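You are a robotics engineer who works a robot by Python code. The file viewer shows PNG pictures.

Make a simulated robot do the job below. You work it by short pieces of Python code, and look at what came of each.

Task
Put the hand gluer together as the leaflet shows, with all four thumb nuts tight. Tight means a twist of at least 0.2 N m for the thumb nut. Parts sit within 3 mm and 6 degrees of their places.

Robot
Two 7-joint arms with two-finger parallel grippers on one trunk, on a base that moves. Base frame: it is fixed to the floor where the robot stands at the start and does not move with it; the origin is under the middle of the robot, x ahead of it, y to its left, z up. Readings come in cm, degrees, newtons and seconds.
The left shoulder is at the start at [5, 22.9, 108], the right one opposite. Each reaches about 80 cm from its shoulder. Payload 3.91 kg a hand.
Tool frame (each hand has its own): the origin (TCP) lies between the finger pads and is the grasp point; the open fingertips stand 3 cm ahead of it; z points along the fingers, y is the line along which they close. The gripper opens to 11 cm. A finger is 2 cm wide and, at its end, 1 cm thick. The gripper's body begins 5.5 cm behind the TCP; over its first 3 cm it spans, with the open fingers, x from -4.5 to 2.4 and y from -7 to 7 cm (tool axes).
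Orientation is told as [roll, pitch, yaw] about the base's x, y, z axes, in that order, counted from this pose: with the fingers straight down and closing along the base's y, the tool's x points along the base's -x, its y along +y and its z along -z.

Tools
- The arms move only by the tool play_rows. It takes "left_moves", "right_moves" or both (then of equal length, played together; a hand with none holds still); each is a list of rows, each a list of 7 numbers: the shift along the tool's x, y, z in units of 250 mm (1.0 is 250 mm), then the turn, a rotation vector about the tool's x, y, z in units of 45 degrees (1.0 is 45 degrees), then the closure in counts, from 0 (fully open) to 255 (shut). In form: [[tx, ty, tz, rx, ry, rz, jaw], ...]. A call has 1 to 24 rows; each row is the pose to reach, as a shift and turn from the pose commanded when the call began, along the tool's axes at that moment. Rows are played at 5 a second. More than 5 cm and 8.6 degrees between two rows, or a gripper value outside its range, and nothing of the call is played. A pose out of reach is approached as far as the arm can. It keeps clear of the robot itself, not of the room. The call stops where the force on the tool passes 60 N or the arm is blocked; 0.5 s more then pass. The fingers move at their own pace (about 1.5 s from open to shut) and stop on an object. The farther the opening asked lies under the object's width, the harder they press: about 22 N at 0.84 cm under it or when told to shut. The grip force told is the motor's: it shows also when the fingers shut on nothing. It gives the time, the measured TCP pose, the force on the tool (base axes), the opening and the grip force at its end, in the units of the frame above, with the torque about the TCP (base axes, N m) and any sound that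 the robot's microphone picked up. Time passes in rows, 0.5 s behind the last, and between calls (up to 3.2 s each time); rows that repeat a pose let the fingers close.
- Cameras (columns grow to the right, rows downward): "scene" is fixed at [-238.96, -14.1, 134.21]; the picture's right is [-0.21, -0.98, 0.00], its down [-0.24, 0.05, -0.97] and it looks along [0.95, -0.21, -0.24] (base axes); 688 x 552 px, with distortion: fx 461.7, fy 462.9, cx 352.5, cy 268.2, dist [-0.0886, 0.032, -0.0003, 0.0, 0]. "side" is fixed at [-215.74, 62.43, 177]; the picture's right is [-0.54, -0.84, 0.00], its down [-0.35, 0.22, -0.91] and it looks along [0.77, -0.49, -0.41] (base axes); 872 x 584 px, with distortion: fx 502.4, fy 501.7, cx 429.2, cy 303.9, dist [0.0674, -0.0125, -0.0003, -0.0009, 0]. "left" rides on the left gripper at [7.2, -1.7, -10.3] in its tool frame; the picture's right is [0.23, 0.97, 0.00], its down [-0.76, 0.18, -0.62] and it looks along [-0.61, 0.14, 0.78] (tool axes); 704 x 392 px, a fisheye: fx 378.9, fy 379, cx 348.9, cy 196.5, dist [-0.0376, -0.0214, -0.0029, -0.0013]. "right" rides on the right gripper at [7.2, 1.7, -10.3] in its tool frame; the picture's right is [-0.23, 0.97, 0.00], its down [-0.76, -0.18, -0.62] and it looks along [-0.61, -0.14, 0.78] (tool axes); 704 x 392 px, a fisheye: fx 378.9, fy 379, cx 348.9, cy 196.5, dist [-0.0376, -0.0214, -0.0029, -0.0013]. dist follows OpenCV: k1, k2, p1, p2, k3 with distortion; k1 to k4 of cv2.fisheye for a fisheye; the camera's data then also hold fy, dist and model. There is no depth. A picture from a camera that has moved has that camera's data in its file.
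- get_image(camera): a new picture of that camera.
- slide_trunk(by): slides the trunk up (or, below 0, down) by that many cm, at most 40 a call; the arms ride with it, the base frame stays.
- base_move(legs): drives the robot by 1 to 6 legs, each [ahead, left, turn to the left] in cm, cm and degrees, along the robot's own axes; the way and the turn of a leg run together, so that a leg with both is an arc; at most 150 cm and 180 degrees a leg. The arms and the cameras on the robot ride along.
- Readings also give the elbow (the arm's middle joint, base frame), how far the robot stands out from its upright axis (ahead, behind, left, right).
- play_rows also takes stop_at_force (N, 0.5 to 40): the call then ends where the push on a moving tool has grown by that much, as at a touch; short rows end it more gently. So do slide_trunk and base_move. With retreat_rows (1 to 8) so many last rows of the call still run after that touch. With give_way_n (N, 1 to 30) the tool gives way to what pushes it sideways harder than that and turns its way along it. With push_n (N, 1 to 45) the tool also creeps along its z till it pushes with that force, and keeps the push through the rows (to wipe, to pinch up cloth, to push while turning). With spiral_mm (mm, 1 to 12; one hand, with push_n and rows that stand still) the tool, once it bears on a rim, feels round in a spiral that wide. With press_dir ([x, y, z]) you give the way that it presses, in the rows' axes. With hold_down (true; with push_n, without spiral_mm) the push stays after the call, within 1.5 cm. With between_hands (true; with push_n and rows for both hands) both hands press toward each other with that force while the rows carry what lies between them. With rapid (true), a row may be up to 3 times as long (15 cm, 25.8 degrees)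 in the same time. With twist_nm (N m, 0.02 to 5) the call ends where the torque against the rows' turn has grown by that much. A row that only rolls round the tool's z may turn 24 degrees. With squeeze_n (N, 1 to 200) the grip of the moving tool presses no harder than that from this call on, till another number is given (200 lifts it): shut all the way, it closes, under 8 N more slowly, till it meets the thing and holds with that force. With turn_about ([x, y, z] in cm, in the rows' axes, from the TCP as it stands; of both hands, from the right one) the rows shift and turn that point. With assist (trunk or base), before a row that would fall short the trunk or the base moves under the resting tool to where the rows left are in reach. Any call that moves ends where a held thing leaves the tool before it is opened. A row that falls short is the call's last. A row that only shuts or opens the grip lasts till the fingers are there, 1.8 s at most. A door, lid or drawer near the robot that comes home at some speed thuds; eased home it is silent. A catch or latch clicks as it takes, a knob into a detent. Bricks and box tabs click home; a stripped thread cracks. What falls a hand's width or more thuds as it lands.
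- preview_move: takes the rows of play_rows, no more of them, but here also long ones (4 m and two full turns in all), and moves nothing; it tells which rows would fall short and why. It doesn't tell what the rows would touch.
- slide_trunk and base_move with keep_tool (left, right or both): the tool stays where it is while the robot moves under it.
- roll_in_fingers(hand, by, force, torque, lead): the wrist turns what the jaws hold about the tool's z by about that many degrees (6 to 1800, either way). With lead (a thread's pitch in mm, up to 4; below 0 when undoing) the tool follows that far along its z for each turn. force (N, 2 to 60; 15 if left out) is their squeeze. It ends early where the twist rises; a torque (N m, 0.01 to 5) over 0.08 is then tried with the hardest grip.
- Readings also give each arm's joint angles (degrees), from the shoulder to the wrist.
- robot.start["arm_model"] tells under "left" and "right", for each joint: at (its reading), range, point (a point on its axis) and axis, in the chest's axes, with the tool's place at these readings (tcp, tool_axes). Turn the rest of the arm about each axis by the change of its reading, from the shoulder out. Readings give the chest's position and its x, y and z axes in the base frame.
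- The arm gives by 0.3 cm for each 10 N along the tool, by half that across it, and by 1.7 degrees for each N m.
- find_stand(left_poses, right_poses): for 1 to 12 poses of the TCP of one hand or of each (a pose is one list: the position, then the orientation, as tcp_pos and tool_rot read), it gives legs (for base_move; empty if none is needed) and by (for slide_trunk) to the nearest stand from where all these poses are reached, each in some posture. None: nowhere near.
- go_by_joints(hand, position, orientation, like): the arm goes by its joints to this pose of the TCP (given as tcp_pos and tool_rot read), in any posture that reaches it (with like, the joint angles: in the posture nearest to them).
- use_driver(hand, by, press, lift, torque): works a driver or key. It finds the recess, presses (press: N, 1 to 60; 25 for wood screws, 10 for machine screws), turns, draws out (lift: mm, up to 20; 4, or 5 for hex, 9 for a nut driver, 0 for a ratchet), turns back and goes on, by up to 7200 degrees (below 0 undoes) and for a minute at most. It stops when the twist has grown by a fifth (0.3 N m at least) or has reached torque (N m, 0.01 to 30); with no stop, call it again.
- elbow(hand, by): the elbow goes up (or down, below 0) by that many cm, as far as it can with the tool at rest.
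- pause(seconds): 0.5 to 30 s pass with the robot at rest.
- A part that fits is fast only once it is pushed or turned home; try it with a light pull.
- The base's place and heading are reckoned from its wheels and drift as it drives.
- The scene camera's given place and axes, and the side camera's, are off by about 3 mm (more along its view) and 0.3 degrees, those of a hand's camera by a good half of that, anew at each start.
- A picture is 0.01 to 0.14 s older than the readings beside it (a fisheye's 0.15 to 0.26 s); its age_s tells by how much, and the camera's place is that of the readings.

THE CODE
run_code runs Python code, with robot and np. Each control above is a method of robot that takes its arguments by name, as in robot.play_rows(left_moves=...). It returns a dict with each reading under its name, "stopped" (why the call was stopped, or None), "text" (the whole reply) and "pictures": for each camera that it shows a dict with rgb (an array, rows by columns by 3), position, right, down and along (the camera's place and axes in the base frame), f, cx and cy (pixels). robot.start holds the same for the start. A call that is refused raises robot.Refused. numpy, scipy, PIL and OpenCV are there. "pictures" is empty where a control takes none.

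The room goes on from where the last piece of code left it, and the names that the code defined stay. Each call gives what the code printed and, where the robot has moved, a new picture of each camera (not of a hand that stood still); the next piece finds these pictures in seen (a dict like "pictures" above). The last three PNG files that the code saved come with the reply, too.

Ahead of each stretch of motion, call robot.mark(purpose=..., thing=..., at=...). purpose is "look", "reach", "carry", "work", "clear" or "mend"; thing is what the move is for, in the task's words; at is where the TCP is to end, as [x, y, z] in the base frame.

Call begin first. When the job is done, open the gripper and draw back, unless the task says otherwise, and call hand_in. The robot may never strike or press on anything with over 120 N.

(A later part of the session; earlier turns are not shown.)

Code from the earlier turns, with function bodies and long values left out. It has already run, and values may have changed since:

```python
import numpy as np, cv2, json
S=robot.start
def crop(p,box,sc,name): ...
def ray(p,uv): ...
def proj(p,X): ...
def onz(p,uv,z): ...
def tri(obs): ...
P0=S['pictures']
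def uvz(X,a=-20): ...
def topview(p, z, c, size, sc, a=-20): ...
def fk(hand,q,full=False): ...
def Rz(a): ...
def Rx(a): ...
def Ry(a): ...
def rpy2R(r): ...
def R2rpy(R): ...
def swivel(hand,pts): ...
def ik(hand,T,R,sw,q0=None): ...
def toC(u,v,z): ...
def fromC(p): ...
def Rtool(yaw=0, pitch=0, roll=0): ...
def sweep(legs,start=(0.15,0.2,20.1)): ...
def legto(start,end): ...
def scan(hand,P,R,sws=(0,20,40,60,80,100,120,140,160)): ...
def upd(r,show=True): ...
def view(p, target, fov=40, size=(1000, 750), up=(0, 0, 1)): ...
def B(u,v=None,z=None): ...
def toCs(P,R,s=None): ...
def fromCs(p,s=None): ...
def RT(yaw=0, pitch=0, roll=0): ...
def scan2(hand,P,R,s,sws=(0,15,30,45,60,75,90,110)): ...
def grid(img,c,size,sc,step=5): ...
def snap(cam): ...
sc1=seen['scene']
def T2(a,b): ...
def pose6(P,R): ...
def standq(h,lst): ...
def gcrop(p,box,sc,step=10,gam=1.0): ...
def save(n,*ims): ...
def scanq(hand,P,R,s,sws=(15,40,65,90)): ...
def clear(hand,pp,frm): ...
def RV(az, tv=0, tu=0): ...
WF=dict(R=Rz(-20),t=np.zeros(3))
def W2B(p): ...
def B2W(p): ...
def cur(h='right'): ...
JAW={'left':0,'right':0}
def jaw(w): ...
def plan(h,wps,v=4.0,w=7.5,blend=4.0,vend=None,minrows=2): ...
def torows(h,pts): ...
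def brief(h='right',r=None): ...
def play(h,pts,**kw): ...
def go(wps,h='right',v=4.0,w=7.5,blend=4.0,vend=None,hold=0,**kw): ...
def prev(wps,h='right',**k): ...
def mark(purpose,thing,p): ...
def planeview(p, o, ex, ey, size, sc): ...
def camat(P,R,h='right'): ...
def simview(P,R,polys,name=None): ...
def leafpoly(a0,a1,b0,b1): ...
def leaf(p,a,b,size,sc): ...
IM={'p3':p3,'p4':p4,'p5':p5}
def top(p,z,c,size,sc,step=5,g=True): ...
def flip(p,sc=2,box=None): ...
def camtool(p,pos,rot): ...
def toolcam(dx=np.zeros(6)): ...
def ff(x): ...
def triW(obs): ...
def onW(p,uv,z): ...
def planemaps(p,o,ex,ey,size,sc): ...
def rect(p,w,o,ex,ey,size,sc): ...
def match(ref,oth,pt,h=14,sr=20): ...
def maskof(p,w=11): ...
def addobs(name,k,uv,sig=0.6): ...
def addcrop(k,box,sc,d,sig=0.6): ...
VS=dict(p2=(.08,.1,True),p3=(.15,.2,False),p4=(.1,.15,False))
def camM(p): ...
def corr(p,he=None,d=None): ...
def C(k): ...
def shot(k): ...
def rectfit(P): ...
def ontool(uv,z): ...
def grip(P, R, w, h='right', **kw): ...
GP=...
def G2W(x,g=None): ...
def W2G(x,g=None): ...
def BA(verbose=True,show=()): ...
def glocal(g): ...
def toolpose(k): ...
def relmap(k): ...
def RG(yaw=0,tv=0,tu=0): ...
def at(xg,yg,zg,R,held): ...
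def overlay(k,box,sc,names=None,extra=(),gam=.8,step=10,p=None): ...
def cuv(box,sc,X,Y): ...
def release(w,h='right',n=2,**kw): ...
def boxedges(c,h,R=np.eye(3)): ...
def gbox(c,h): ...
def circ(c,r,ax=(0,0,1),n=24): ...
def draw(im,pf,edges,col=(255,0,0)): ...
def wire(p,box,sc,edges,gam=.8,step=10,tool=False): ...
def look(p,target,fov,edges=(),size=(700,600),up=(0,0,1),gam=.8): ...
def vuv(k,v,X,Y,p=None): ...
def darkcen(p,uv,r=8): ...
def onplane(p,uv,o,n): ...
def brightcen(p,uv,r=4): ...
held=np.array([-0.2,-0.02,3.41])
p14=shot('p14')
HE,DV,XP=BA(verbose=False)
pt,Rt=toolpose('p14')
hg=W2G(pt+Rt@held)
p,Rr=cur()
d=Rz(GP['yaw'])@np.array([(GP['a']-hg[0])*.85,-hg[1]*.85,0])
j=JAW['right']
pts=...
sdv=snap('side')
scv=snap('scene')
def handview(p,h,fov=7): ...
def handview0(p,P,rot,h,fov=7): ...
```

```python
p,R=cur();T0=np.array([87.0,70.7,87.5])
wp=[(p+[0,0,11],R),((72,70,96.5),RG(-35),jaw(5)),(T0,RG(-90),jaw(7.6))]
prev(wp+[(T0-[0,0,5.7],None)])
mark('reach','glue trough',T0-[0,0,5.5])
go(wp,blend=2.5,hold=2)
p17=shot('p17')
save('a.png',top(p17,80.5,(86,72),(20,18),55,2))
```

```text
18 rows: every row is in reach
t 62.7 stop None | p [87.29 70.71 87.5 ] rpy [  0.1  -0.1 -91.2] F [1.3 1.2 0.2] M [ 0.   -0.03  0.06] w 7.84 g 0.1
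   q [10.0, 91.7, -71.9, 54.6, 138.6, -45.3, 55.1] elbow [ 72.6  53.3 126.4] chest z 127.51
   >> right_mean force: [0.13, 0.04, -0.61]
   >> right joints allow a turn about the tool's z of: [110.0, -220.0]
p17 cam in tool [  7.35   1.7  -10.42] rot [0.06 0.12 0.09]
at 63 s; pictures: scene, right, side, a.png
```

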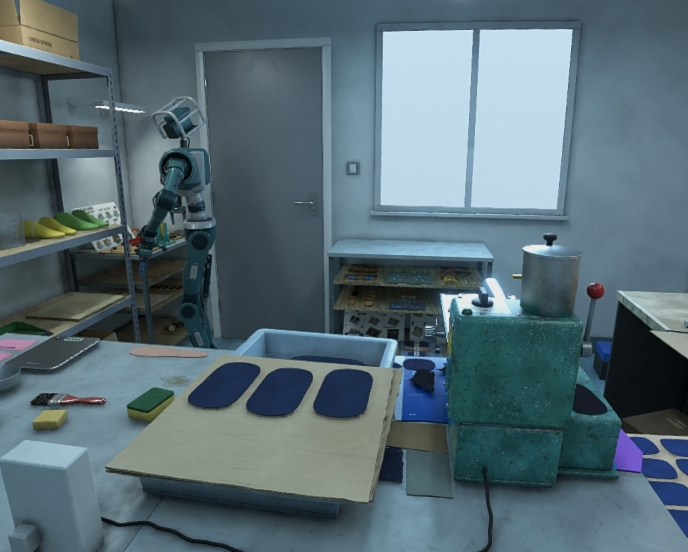

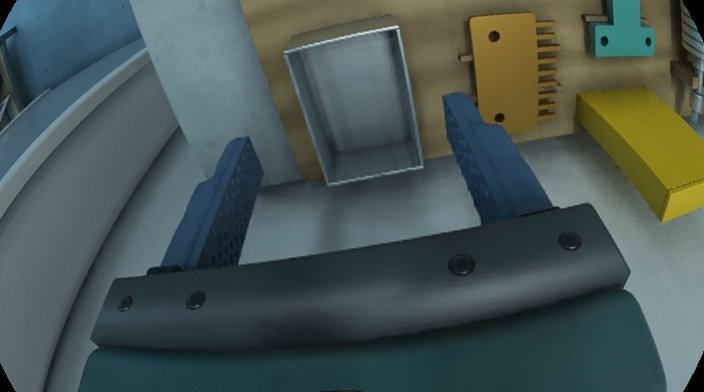

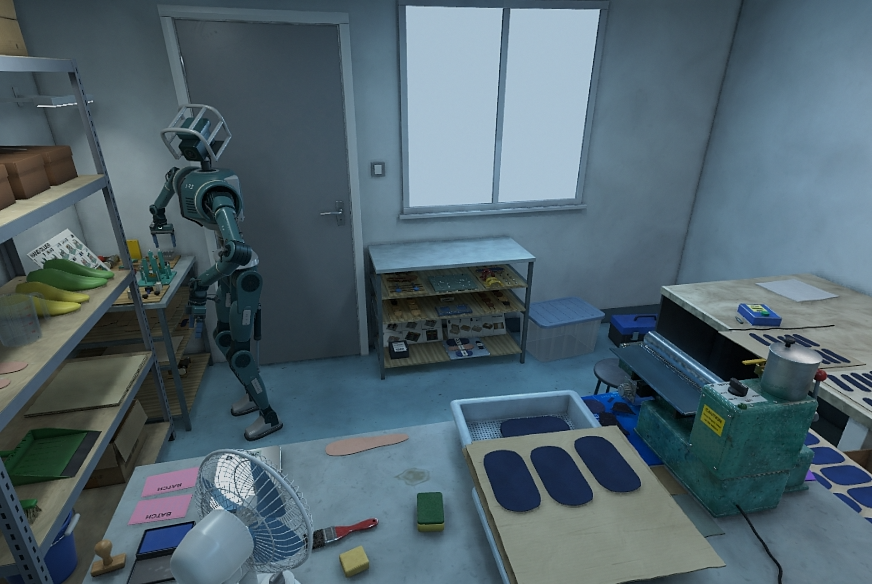

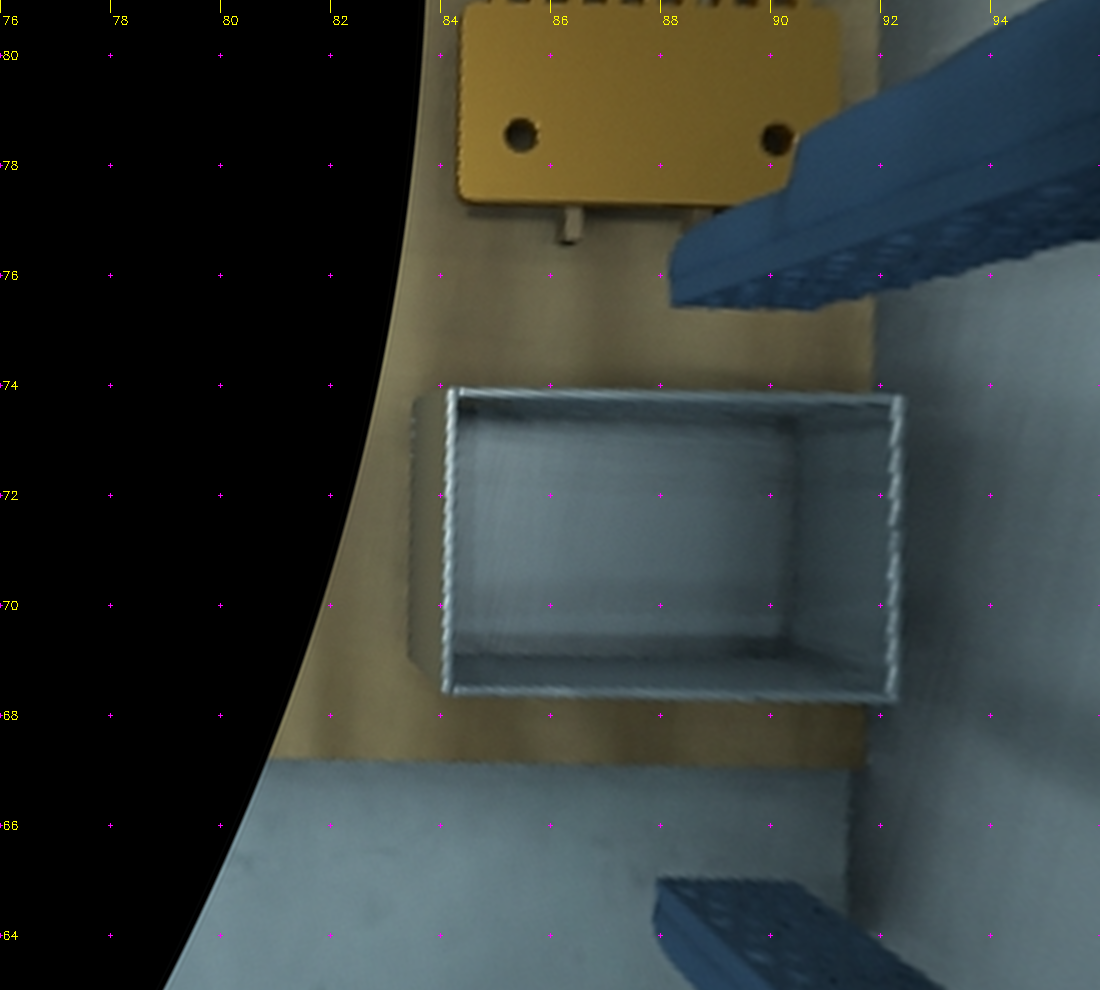

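```python
def addtop(k,z,d,sig=.7,p=None):
    p=p or C(k)
    for n,(u,v) in d.items(): addobs(n,k,proj(p,W2B((u,v,z))),sig)
addtop('p17',80.5,dict(trBL=(84.13,73.97),trBR=(92.45,73.82),trFR=(92.3,68.23),trFL=(84.03,68.38)),p=p17)
addtop('p17',80.5,dict(trbFL=(83.42,69.08),trbBL=(83.5,73.7)),p=p17)
c12=C('p12')
addtop('p12',80.5,dict(trBL=(83.85,73.6),trBR=(92.4,73.45),trFR=(92.35,67.85),trFL=(83.87,67.93),trbFL=(81.3,67.3),trbBL=(81.3,72.45)),p=c12)
for n,k,uv,r in(('scrL','p17',(494,36),10),('scrR','p17',(499,118),8),('scrL','p12',(142,208),4),('scrR','p12',(121,212),4),('scrL','p14',(146,213),4),('scrR','p14',(112,221),4),('scrL','p16',(121,263),4),('scrR','p16',(85,271),4),
                ('tabL','p12',(243,182),5),('tabR','p12',(195,194),5),('tabL','p14',(236,192),5),('tabR','p14',(185,203),5),('tabL','p16',(213,250),6),('tabR','p16',(162,257),6),('tabL','p9',(149.5,199.5),4),('tabR','p9',(116.5,208),4),
                ('whl','p12',(182,114),7),('whl','p14',(171,120),8),('whl','p16',(136,175),8)):
    try:
        c_=darkcen(IM[k],uv,r);print(n,k,c_);addobs(n,k,c_,.6)
    except Exception as e: print(n,k,'fail')
save('a.png',gcrop(IM['p12'],(100,80,270,250),4),gcrop(IM['p16'],(60,140,260,290),4))
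save('b.png',overlay('p16',(380,0,704,280),4.4))
```

```text
scrL p17 [493.84  36.  ]
scrR p17 [499.14 117.37]
scrL p12 [138.66 210.11]
scrR p12 [120.63 212.31]
scrL p14 [145.1  212.46]
scrR p14 [111.34 220.58]
scrL p16 [120.31 266.45]
scrR p16 [ 86.69 270.63]
tabL p12 [242.62 181.33]
tabR p12 [194.84 193.09]
tabL p14 [235.89 191.73]
tabR p14 [186.44 202.84]
tabL p16 [218.46 252.89]
tabR p16 [163.6  260.71]
tabL p9 [149.7  200.11]
tabR p9 [116.69 208.41]
whl p12 [181.6  113.34]
whl p14 [171.35 120.67]
whl p16 [135.42 174.97]
at 63 s; pictures: a.png, b.png
```

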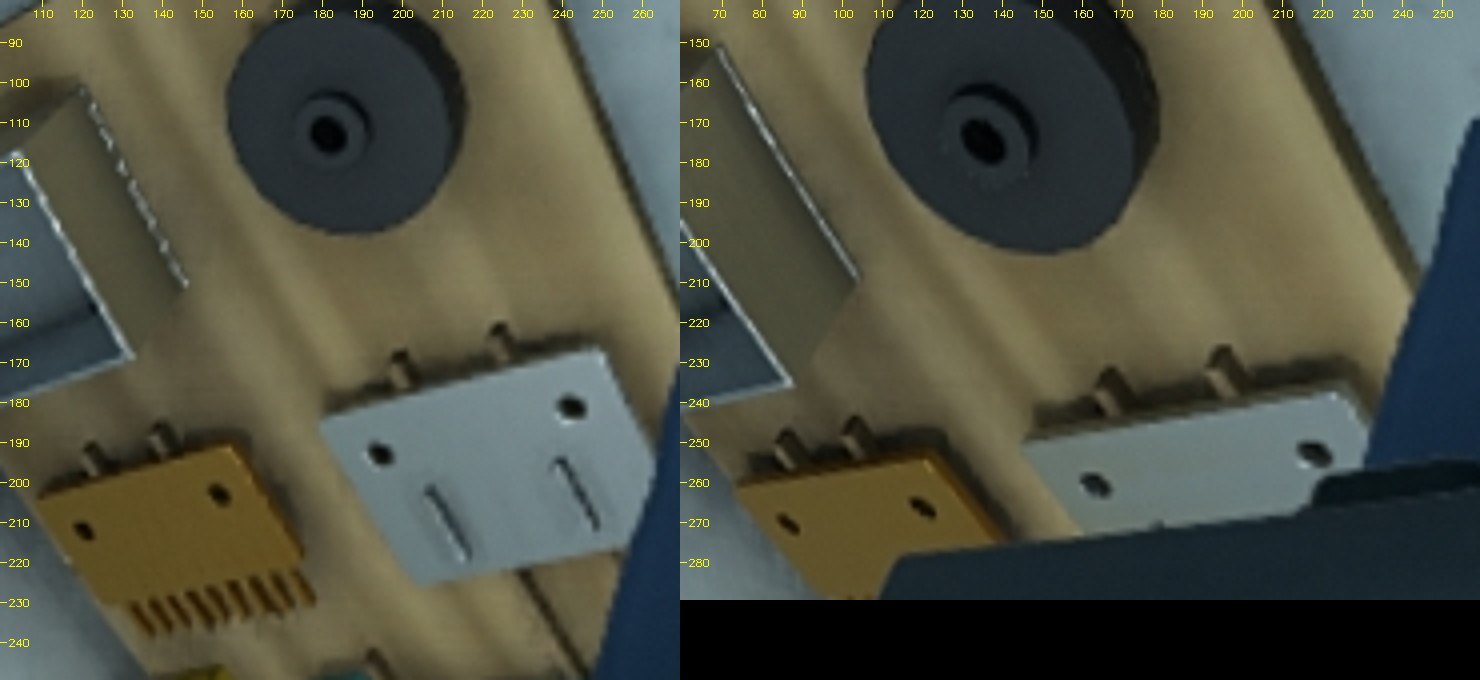

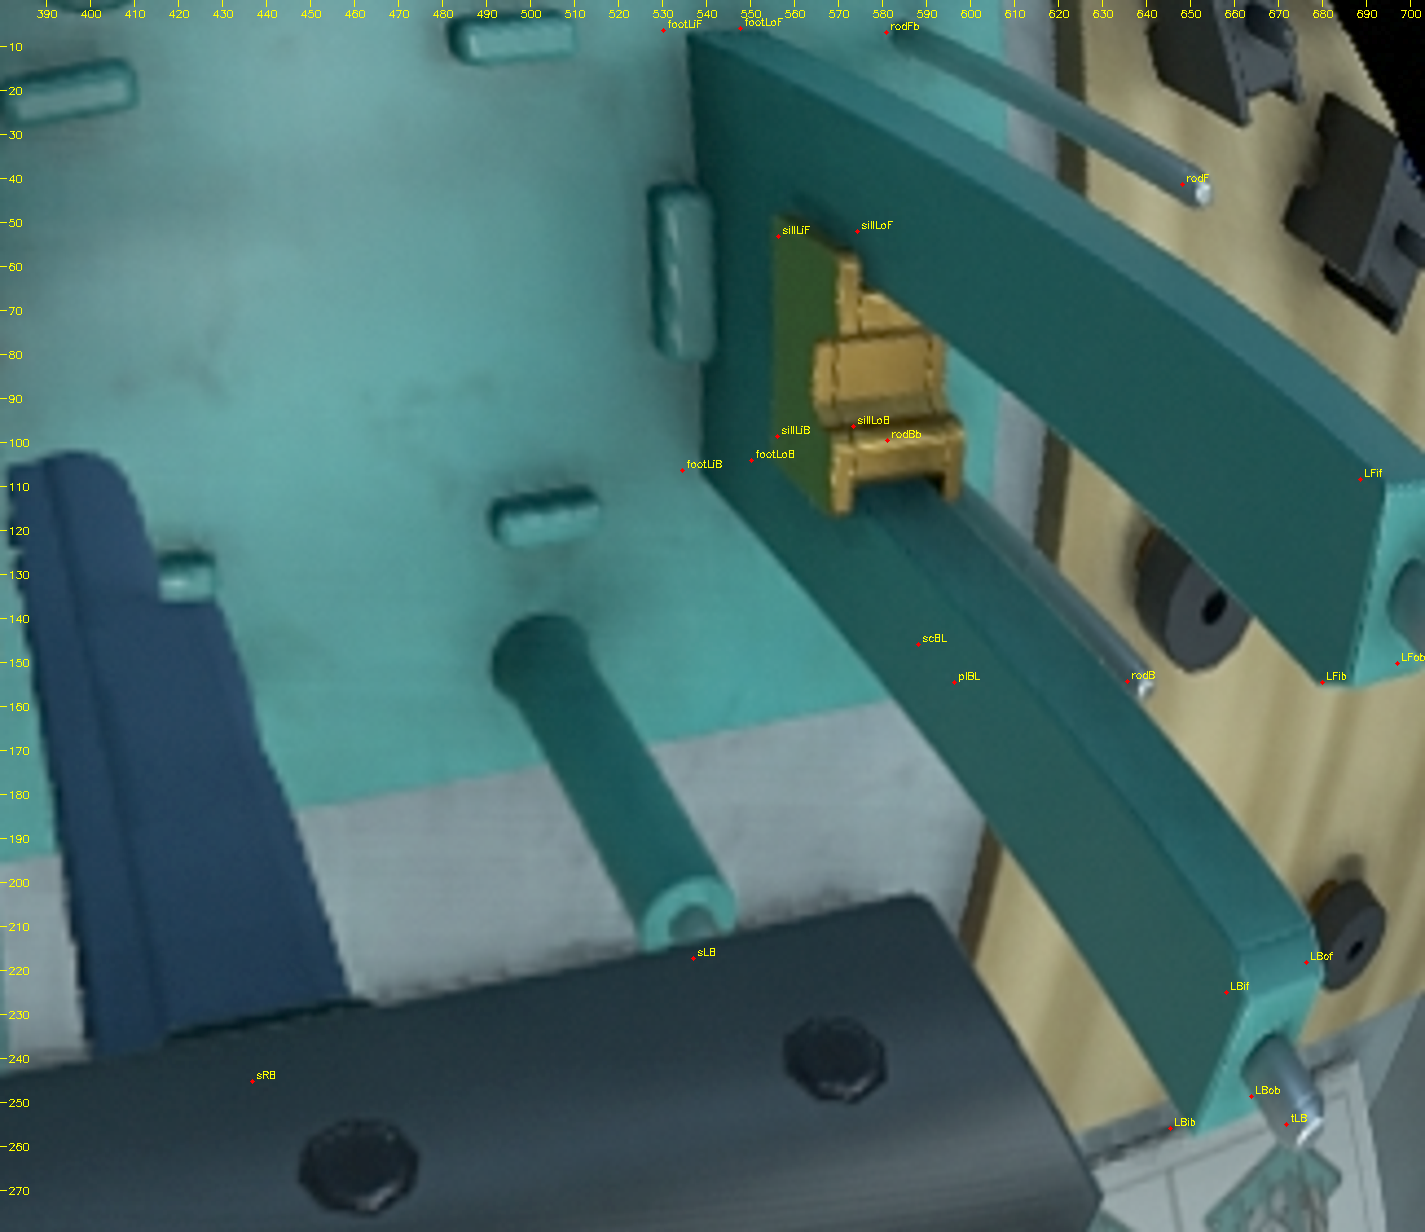

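```python
addobs('scrL','p12',darkcen(IM['p12'],(154,203),4),.6)
addcrop('p16',(380,0),4.4,dict(footLiF=(688,32),footLiB=(700,472),rodF=(1202,192),rodB=(1143,689),LFif=(1387,483),LBib=(1196,1135),tLB=(1308,1130)),.8)
addobs('n3','p16',cuv((380,0),4.4,1213,608),.7);addobs('n4','p16',cuv((380,0),4.4,1355,947),.7)
for k in('p5','p6','p7','p9','p10','p11','p12','p13','p14','p16','p17'): VS[k]=(.11,.18,False)
HE,DV,XP=BA(show=('trBL','trBR','trFR','trFL','trbFL','trbBL','scrL','scrR','tabL','tabR','whl'))
print(toolpose('p17')[0],R2rpy(Rz(-90)@toolpose('p17')[1]),cur()[0])
save('a.png',top(C('p5'),GP['z']+.4,(57.4,70.2),(14,10),90,1))
```

```text
he [ 0.05  0.08  0.05 -0.06  0.05  0.09] +- [0.05 0.03 0.07 0.07 0.09 0.08] fing [-0.02  0.95  2.99 -0.    0.08]
{'u': 57.35, 'v': 70.28, 'z': 76.76, 'yaw': -1.22, 'a': 5.81, 't': 0.58, 'yi': 1.51, 'yo': 3.16, 'H': 12.51, 'sill': 2.87, 'hF': 14.05, 'hB': 13.46, 'sx': 2.7, 'sy': 5.8, 'sL': 6.55, 'sR': 7.04, 'rx': -8.82, 'ry': 3.11, 'rh': 6.46, 'px0': -10.78, 'px1': 8.07, 'py': 7.71, 'cx0': -9.62, 'cx1': 6.99, 'cy': 6.6, 'ch': 0.33, 'ys': 1.29} sd [0.05 0.06 0.1  0.11]
  p10 [-0.04 -0.01  0.14  0.05 -0.01 -0.08] rms 0.59 []
  p11 [-0.04  0.06 -0.06  0.01  0.02  0.1 ] rms 0.90 [('footLoB', [2.1, 2.8])]
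  p12 [-0.16  0.03 -0.01 -0.01  0.09 -0.11] rms 0.50 []
  p13 [-0.04 -0.02 -0.04 -0.05  0.06  0.07] rms 0.51 []
  p14 [ 0.05  0.01 -0.03 -0.03 -0.06 -0.03] rms 0.56 []
  p16 [ 0.17 -0.02 -0.11 -0.01 -0.02  0.07] rms 0.44 []
  p17 [ 0.02 -0.08  0.07 -0.09 -0.04  0.01] rms 0.28 []
  p2 [-0.34 -0.22 -0.01 -0.02  0.01 -0.15] rms 0.33 []
  p3 [-0.1  -0.18  0.13 -0.   -0.05 -0.04] rms 0.46 [(None, [3.8, -1.1]), (None, [5.1, -1.0])]
  p4 [-0.12 -0.06  0.03 -0.05  0.03  0.02] rms 0.14 []
  p5 [-0.03  0.2  -0.05  0.32 -0.09 -0.01] rms 0.64 []
  p6 [-0.   -0.06  0.03 -0.03  0.03  0.04] rms 0.27 []
  p7 [-0.03  0.06 -0.05  0.03 -0.01 -0.01] rms 0.33 []
  p9 [ 0.23 -0.07  0.01  0.06  0.04 -0.1 ] rms 0.66 []
trBL [84.42 73.93 79.75] [0.16 0.08 0.21]
trBR [93.09 73.77 79.8 ] [0.28 0.1  0.27]
trFR [92.81 67.99 79.99] [0.22 0.13 0.22]
trFL [84.3  68.11 79.88] [0.14 0.09 0.19]
trbFL [84.35 68.15 76.56] [0.15 0.09 0.22]
trbBL [84.37 73.86 76.74] [0.16 0.08 0.25]
scrL [86.51 79.44 77.59] [0.19 0.09 0.19]
scrR [91.93 79.36 77.6 ] [0.25 0.09 0.21]
tabL [75.6  79.51 77.66] [0.19 0.11 0.22]
tabR [81.06 79.48 77.61] [0.26 0.11 0.25]
whl [77.59 71.05 78.41] [0.24 0.07 0.29]
[87.2  70.68 87.55] [ -0.03  -0.05 -91.28] [87.29 70.71 87.5 ]
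at 63 s; pictures: a.png
```

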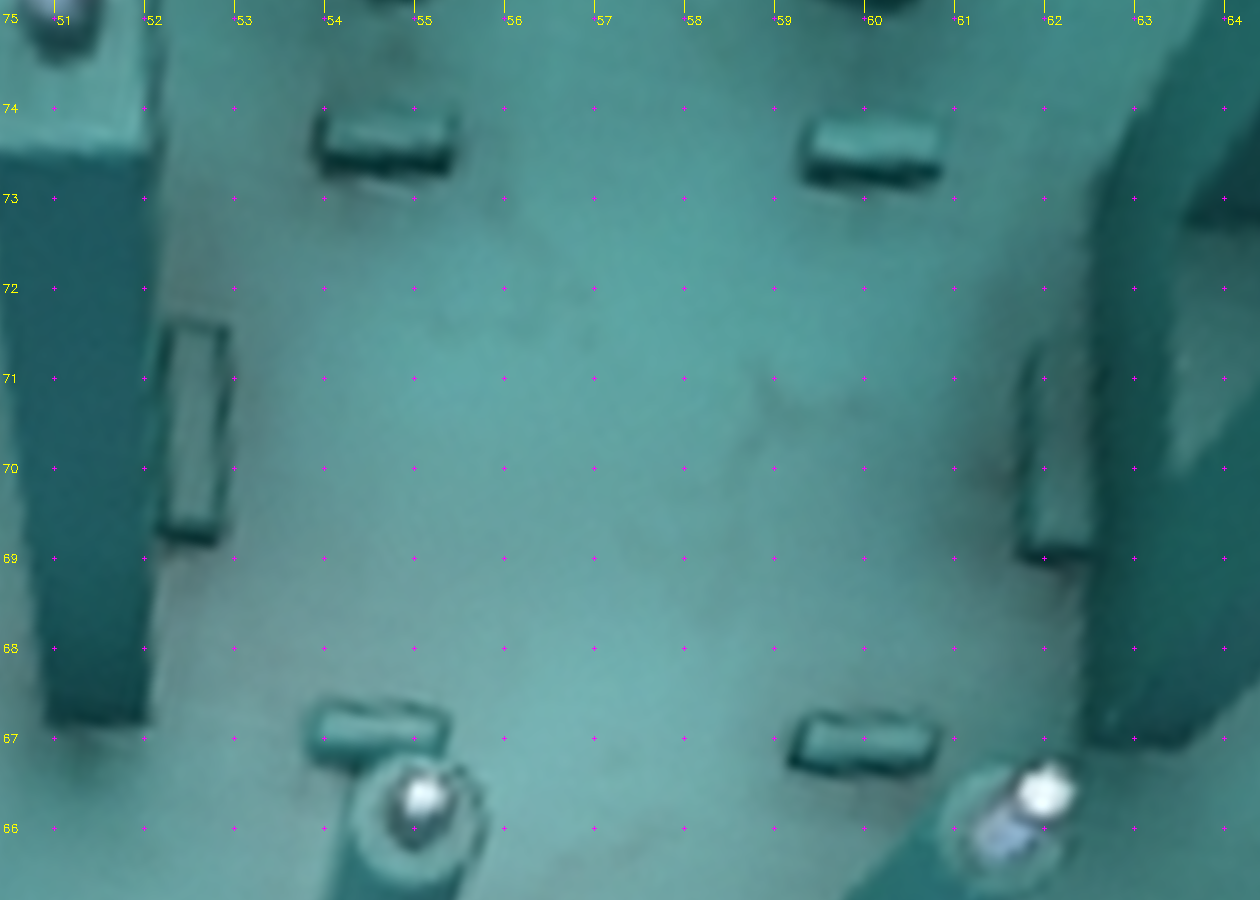

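```python
tr=np.array([XP[n][0] for n in('trBL','trBR','trFR','trFL')]);tc_=tr.mean(0);ax=(tr[1]+tr[2]-tr[0]-tr[3])[:2];ay=(tr[0]+tr[1]-tr[2]-tr[3])[:2]
yawT=(np.degrees(np.arctan2(ax[1],ax[0]))*2+np.degrees(np.arctan2(ay[1],ay[0]))-90)/3;print(tc_,yawT)
m=relmap('p17');Rw=RT(-90+yawT);GT,RTg=m(np.r_[tc_[:2]-1.05*Rz(yawT)[:2,0],81.5],Rw)
mark('reach','glue trough',GT)
pts=plan('right',[(GT+[0,0,3],RTg,jaw(7.2)),(GT,RTg)],v=2,blend=1);j=jaw(4.8)
play('right',pts+[(GT,RTg,j)]*2)
p18=shot('p18');zg=cur()[0][2]
H=G2W((-1.05,0,11));mark('carry','glue trough',G2W((-1.05,0,4.7)))
wp=[(GT+[-0.5,0,7],None),((72,70.5,98),RG(-90)),(np.r_[H[:2],98],None),(H,None)]
go(wp,v=3.5,vend=2,blend=3,hold=3)
p19=shot('p19')
save('a.png',overlay('p19',(150,0,550,270),3.6))
```

```text
[88.65 70.95 79.86] -1.297287969445975
t 64.9 stop None | p [87.45 71.1  81.58] rpy [  0.    0.2 -91.1] F [-0.2 -0.3  0.6] M [-0.    0.01  0.01] w 5.76 g 22.1
   q [11.3, 78.2, -69.9, 37.6, 136.7, -48.2, 50.3] elbow [ 71.4  54.2 119.5] chest z 127.51
   >> right_mean force: [-0.6, 0.49, 0.24]
   >> right joints allow a turn about the tool's z of: [120.0, -220.0]
p18 cam in tool [  7.2    1.66 -10.43] rot [0.05 0.26 0.11]
t 69.4 stop None | p [56.4  70.24 87.64] rpy [  0.1  -0.  -91.2] F [-0.7  0.8 -2.5] M [-0.01  0.03  0.01] w 5.76 g 22.2
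   q [-53.8, 118.1, -9.7, 111.3, 80.2, -22.5, 153.3] elbow [ 65.2  62.9 134.5] chest z 127.63
   >> right_mean force: [-0.2, -0.1, -1.92]
   >> right joints allow a turn about the tool's z of: [110.0, -360.0]
p19 cam in tool [  7.3    1.66 -10.44] rot [-0.06  0.01  0.09]
at 69 s; pictures: scene, right, side, a.png
```

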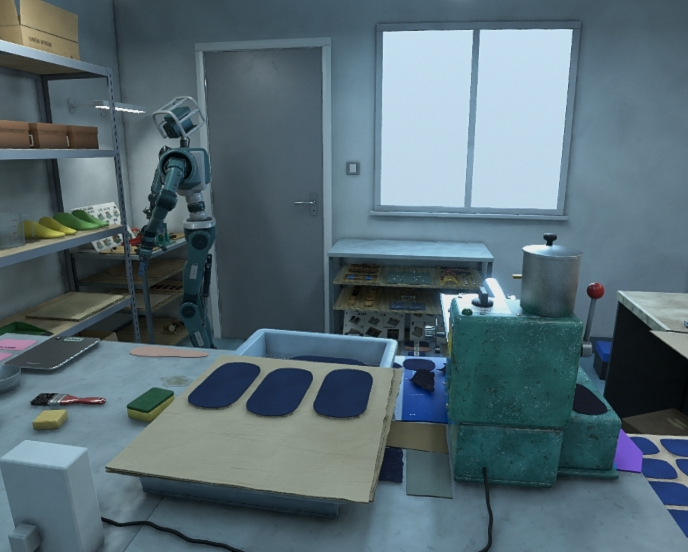

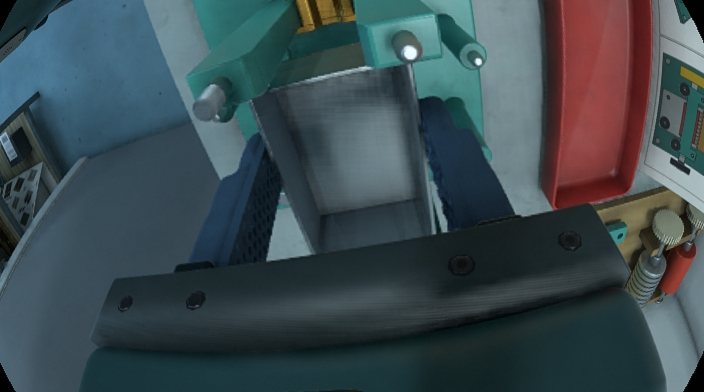

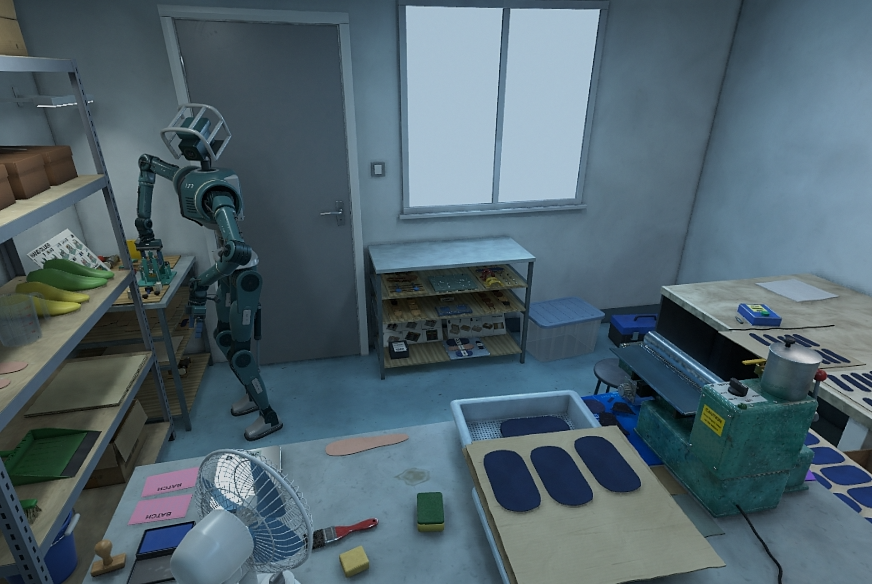

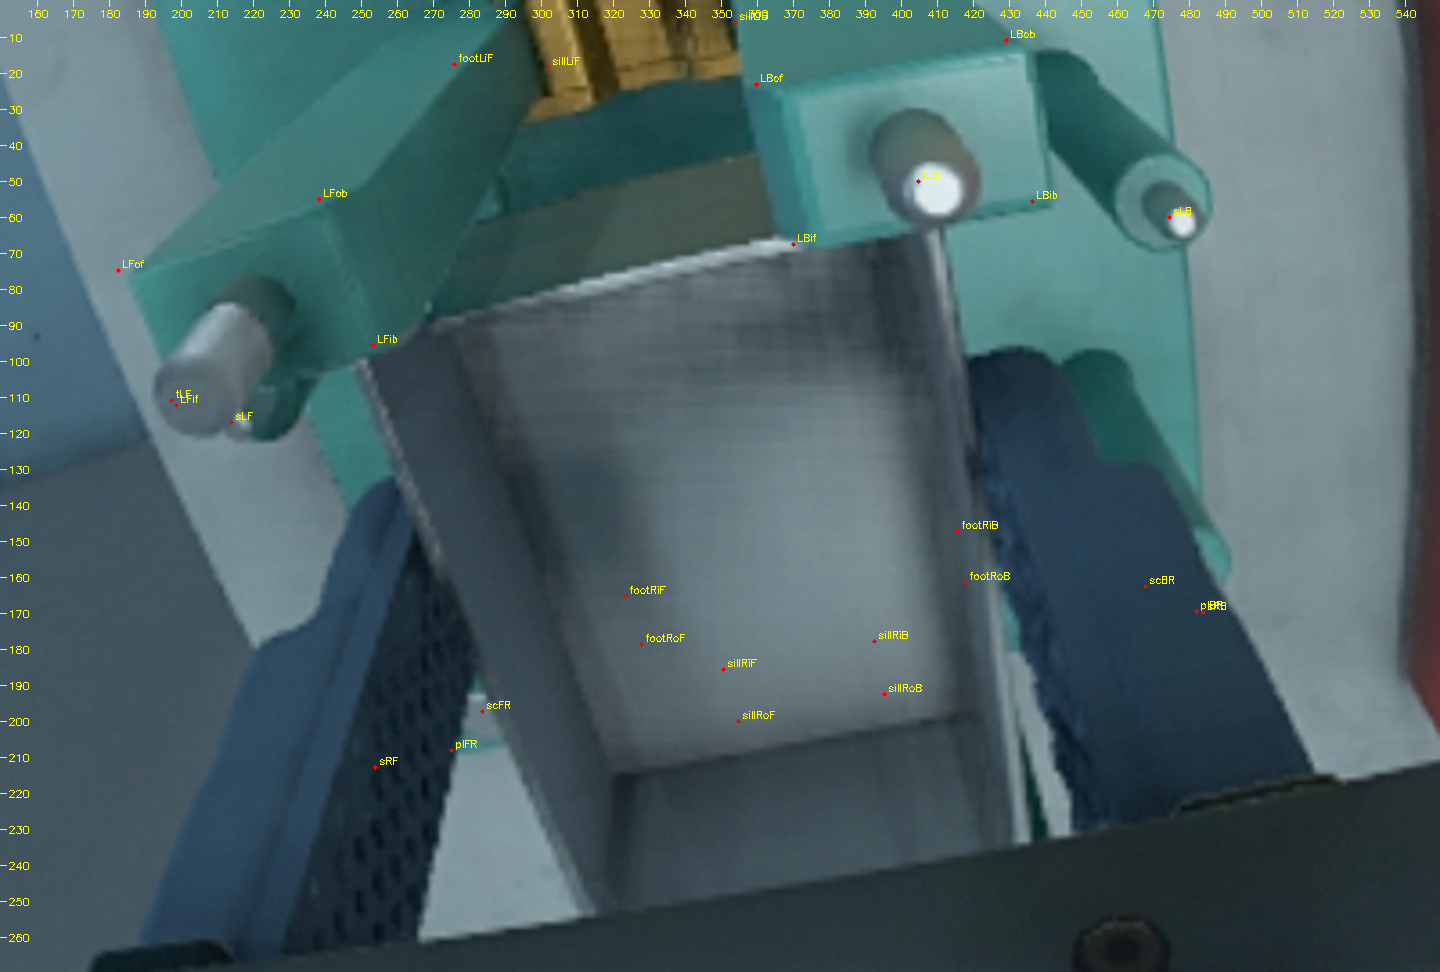

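```python
addcrop('p19',(150,0),3.6,dict(LFof=(129,279),tLF=(189,400),tLB=(936,189),LBob=(1031,49),LBib=(1053,208),LBof=(778,93),sLB=(1183,223),sLF=(240,425)),.8)
VS['p19']=(.11,.18,False)
HE,DV,XP=BA(verbose=False);print(DV['p19'])
pt,Rt=toolpose('p19');print('tool by picture',pt,R2rpy(Rz(-90)@Rt),'reading',cur()[0],'in G',W2G(pt))
zr=zg-79.88
print(zr,[ontool(cuv((150,0),3.6,*q),zr) for q in((430,323),(790,239),(357,365),(595,915),(943,230),(1031,840))])
print([ontool(cuv((150,0),3.6,*q),zr+3.1) for q in((500,215),(755,153))],[ontool(cuv((150,0),3.6,*q),zr+2.9) for q in((612,776),(965,712))])
save('a.png',wire(p18,(230,30,470,270),4,boxedges((-1.05,0,zr+1.55),(4.275,2.9,1.55)),tool=True),wire(p19,(230,30,470,270),4,boxedges((-1.05,0,zr+1.55),(4.275,2.9,1.55)),tool=True))
```

```text
[-0.07 -0.06 -0.05 -0.06  0.07  0.02]
tool by picture [56.26 70.17 87.58] [  0.08   0.06 -91.27] reading [56.4  70.24 87.64] in G [-1.1  -0.15 10.83]
1.6999999999999886 [array([ 3.09, -2.06,  1.7 ]), array([3.09, 1.46, 1.7 ]), array([ 2.87, -2.92,  1.7 ]), array([-5.16, -2.78,  1.7 ]), array([2.9 , 2.88, 1.7 ]), array([-5.13,  2.93,  1.7 ])]
[array([ 3.13, -1.79,  4.8 ]), array([3.15, 1.23, 4.8 ])] [array([-5.3 , -2.75,  4.6 ]), array([-5.29,  2.47,  4.6 ])]
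at 69 s; pictures: a.png
```

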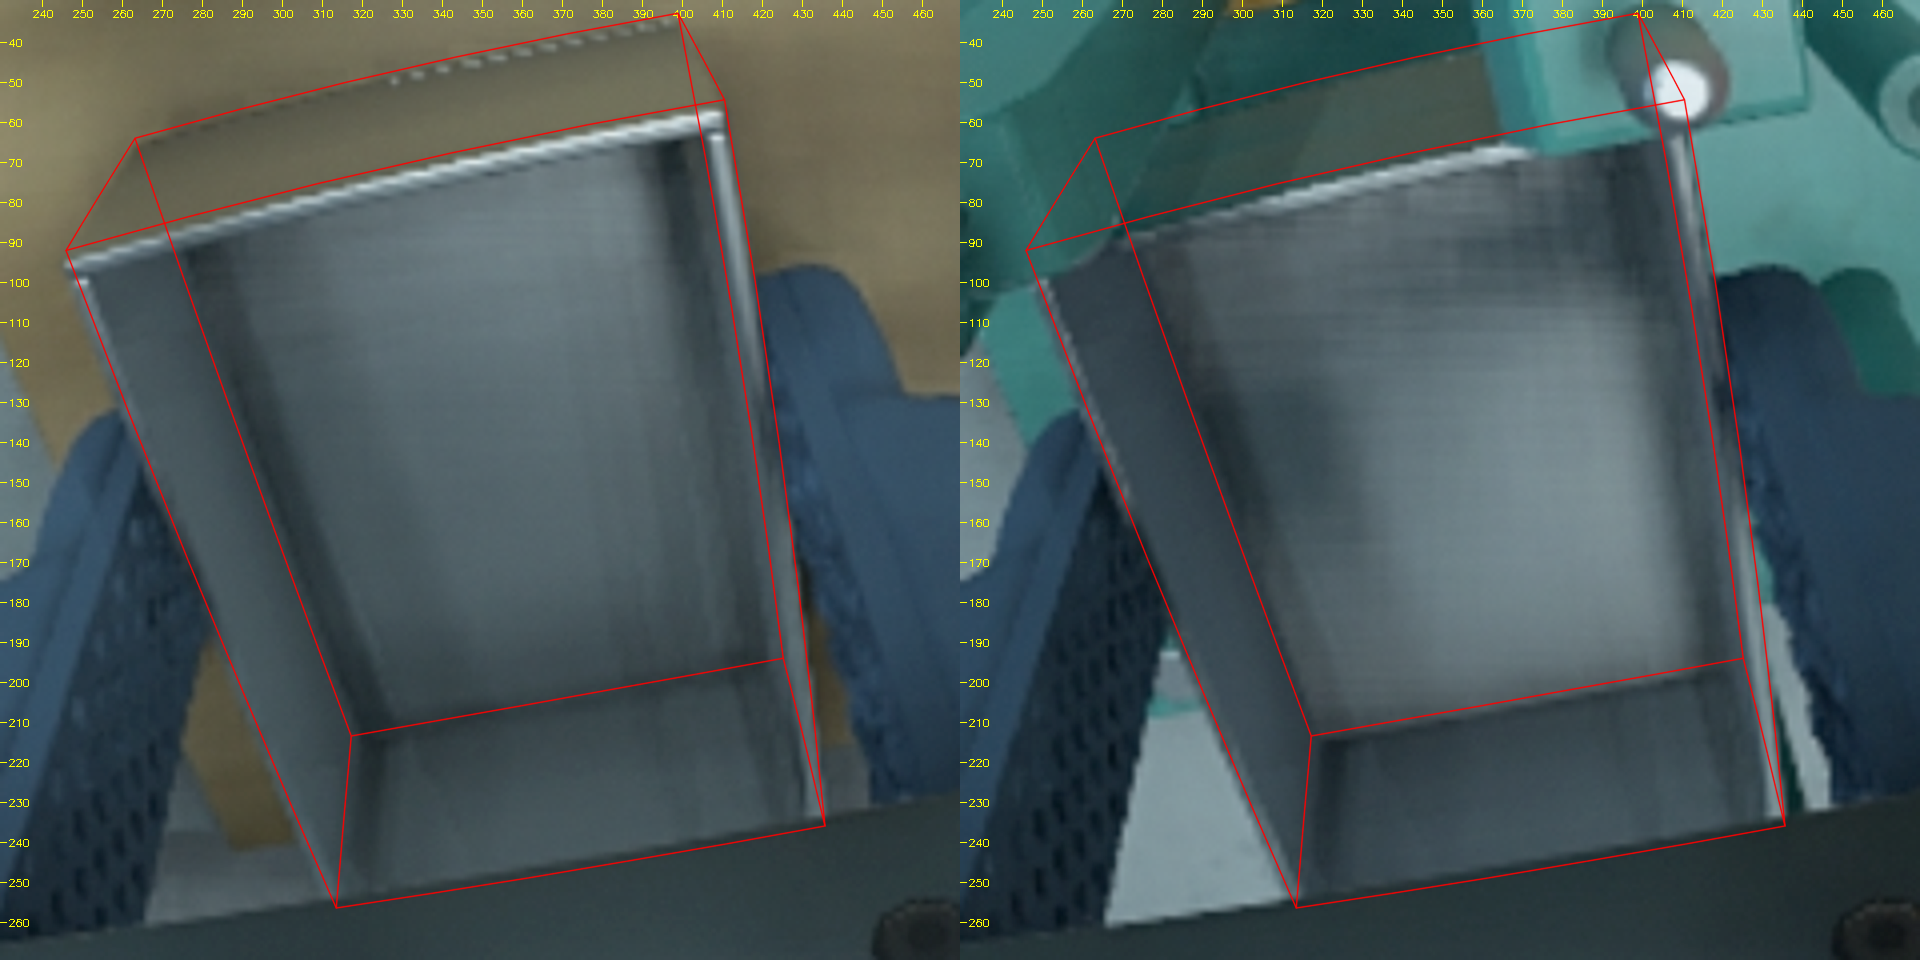

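```python
m=relmap('p19');R=RG(-90);held=np.array([-1.17,0,4.8])
w1=m(at(0,0,4.5,R,held),R);w2=m(at(0,0,-0.35,R,held),R);print(w1[0],w2[0],'seat at',w2[0][2]+.35)
mark('carry','glue trough',w2[0]+[0,0,.35])
r=go([w1,w2],v=0.45,blend=0.5,stop_at_force=5)
p20=shot('p20')
save('a.png',overlay('p20',(100,0,600,280),3))
```

```text
[56.33 70.39 86.11] [56.33 70.39 81.26] seat at 81.6144714116167
t 74.0 stop stopped in row 17 (right hand): the force on the tool changed by as much as was asked; the commanded pose now lies on the row's line, as far along as the tool got | p [56.27 70.41 81.73] rpy [  0.1  -0.1 -91.2] F [ 0.2 -0.3 -2.6] M [ 0.03 -0.02  0.01] w 5.76 g 21.7
   q [-21.0, 68.0, -13.5, 102.2, 58.6, -62.2, 131.4] elbow [ 71.7  49.  115.3] chest z 127.6
   >> right joints allow a turn about the tool's z of: [100.0, -310.0]
   >> stopped in row 17 (right hand): the force on the tool changed by as much as was asked; the commanded pose now lies on the row's line, as far along as the tool got
p20 cam in tool [  7.21   1.68 -10.43] rot [ 0.05  0.14 -0.  ]
at 74 s; pictures: scene, right, side, a.png
```

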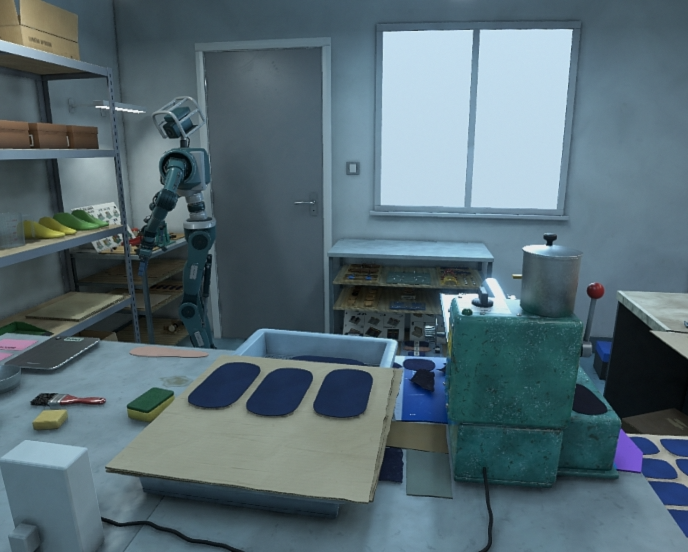

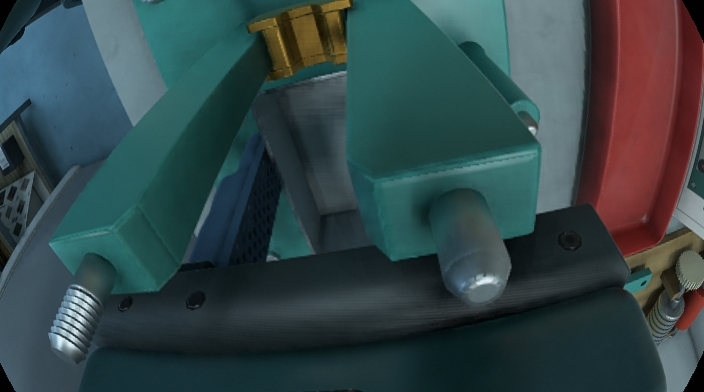

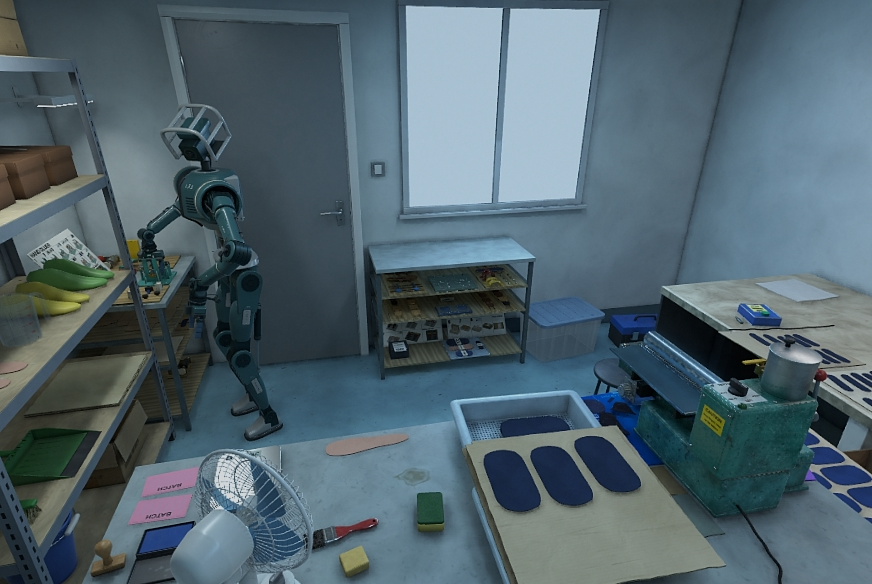

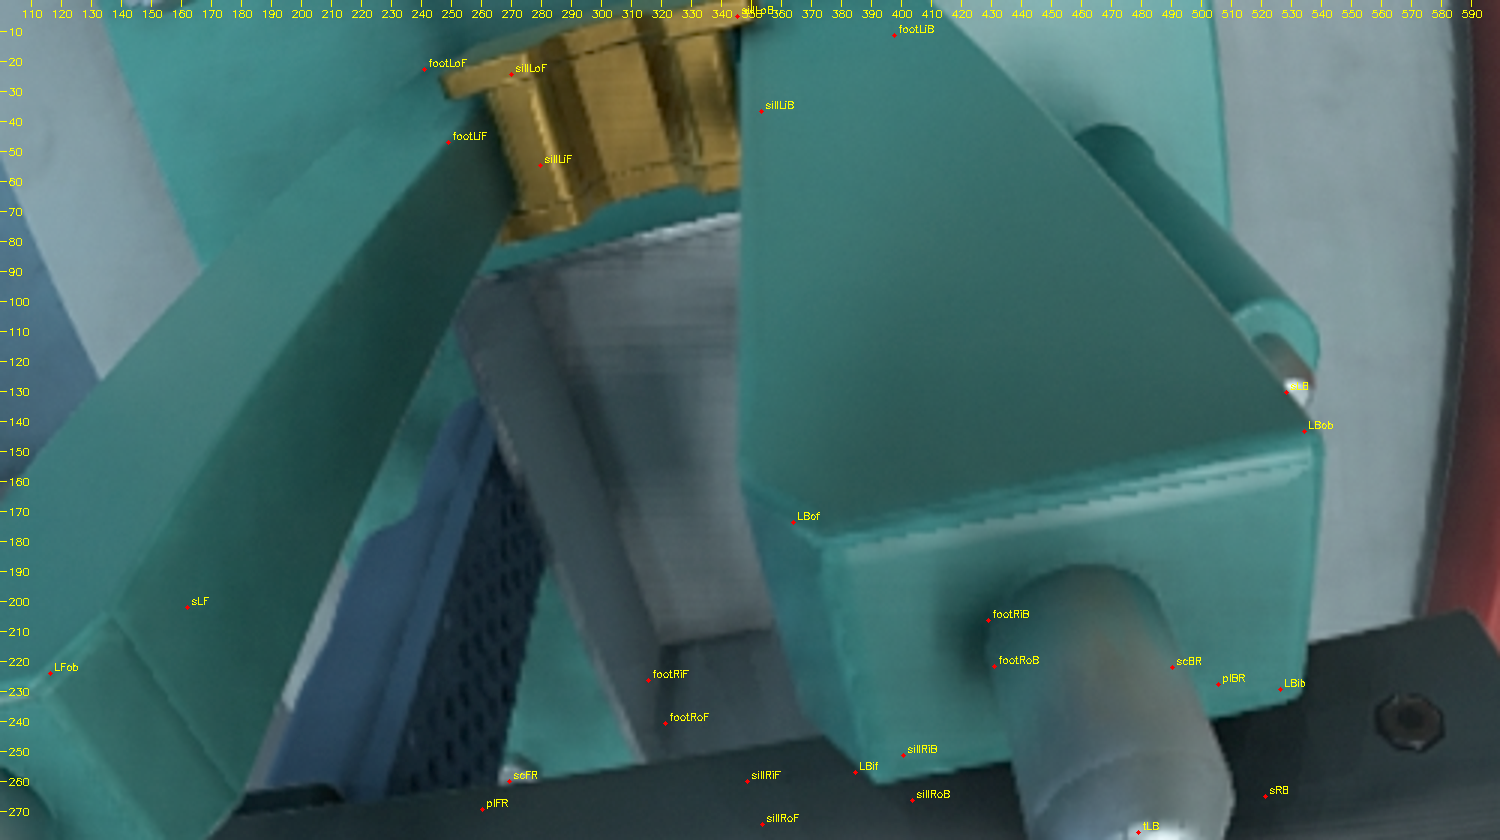

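```python
mark('clear','glue trough',cur()[0]+[0,0,13]);release(6.6,n=2)
va19=look(C('p19'),(79,99,80),36,size=(900,800),gam=.7)
va17=look(C('p17'),(87,94,80),36,size=(900,800),gam=.7)
save('a.png',va19[0],va17[0])
save('b.png',look(C('p4'),(79,99,80),40,size=(900,800),gam=.7)[0],look(C('p20'),(79,99,80),36,size=(900,800),gam=.7)[0])
```

```text
t 74.8 stop None | p [56.27 70.43 81.73] rpy [  0.1  -0.  -91.2] F [ 0.1 -0.1  0.3] M [ 0.01 -0.02  0.01] w 6.57 g 0.0
   q [-21.0, 68.0, -13.5, 102.2, 58.6, -62.2, 131.3] elbow [ 71.7  49.  115.3] chest z 127.61
   >> right_mean force: [0.09, 0.05, -0.86]
   >> right joints allow a turn about the tool's z of: [100.0, -310.0]
at 75 s; pictures: scene, right, side, a.png, b.png
```

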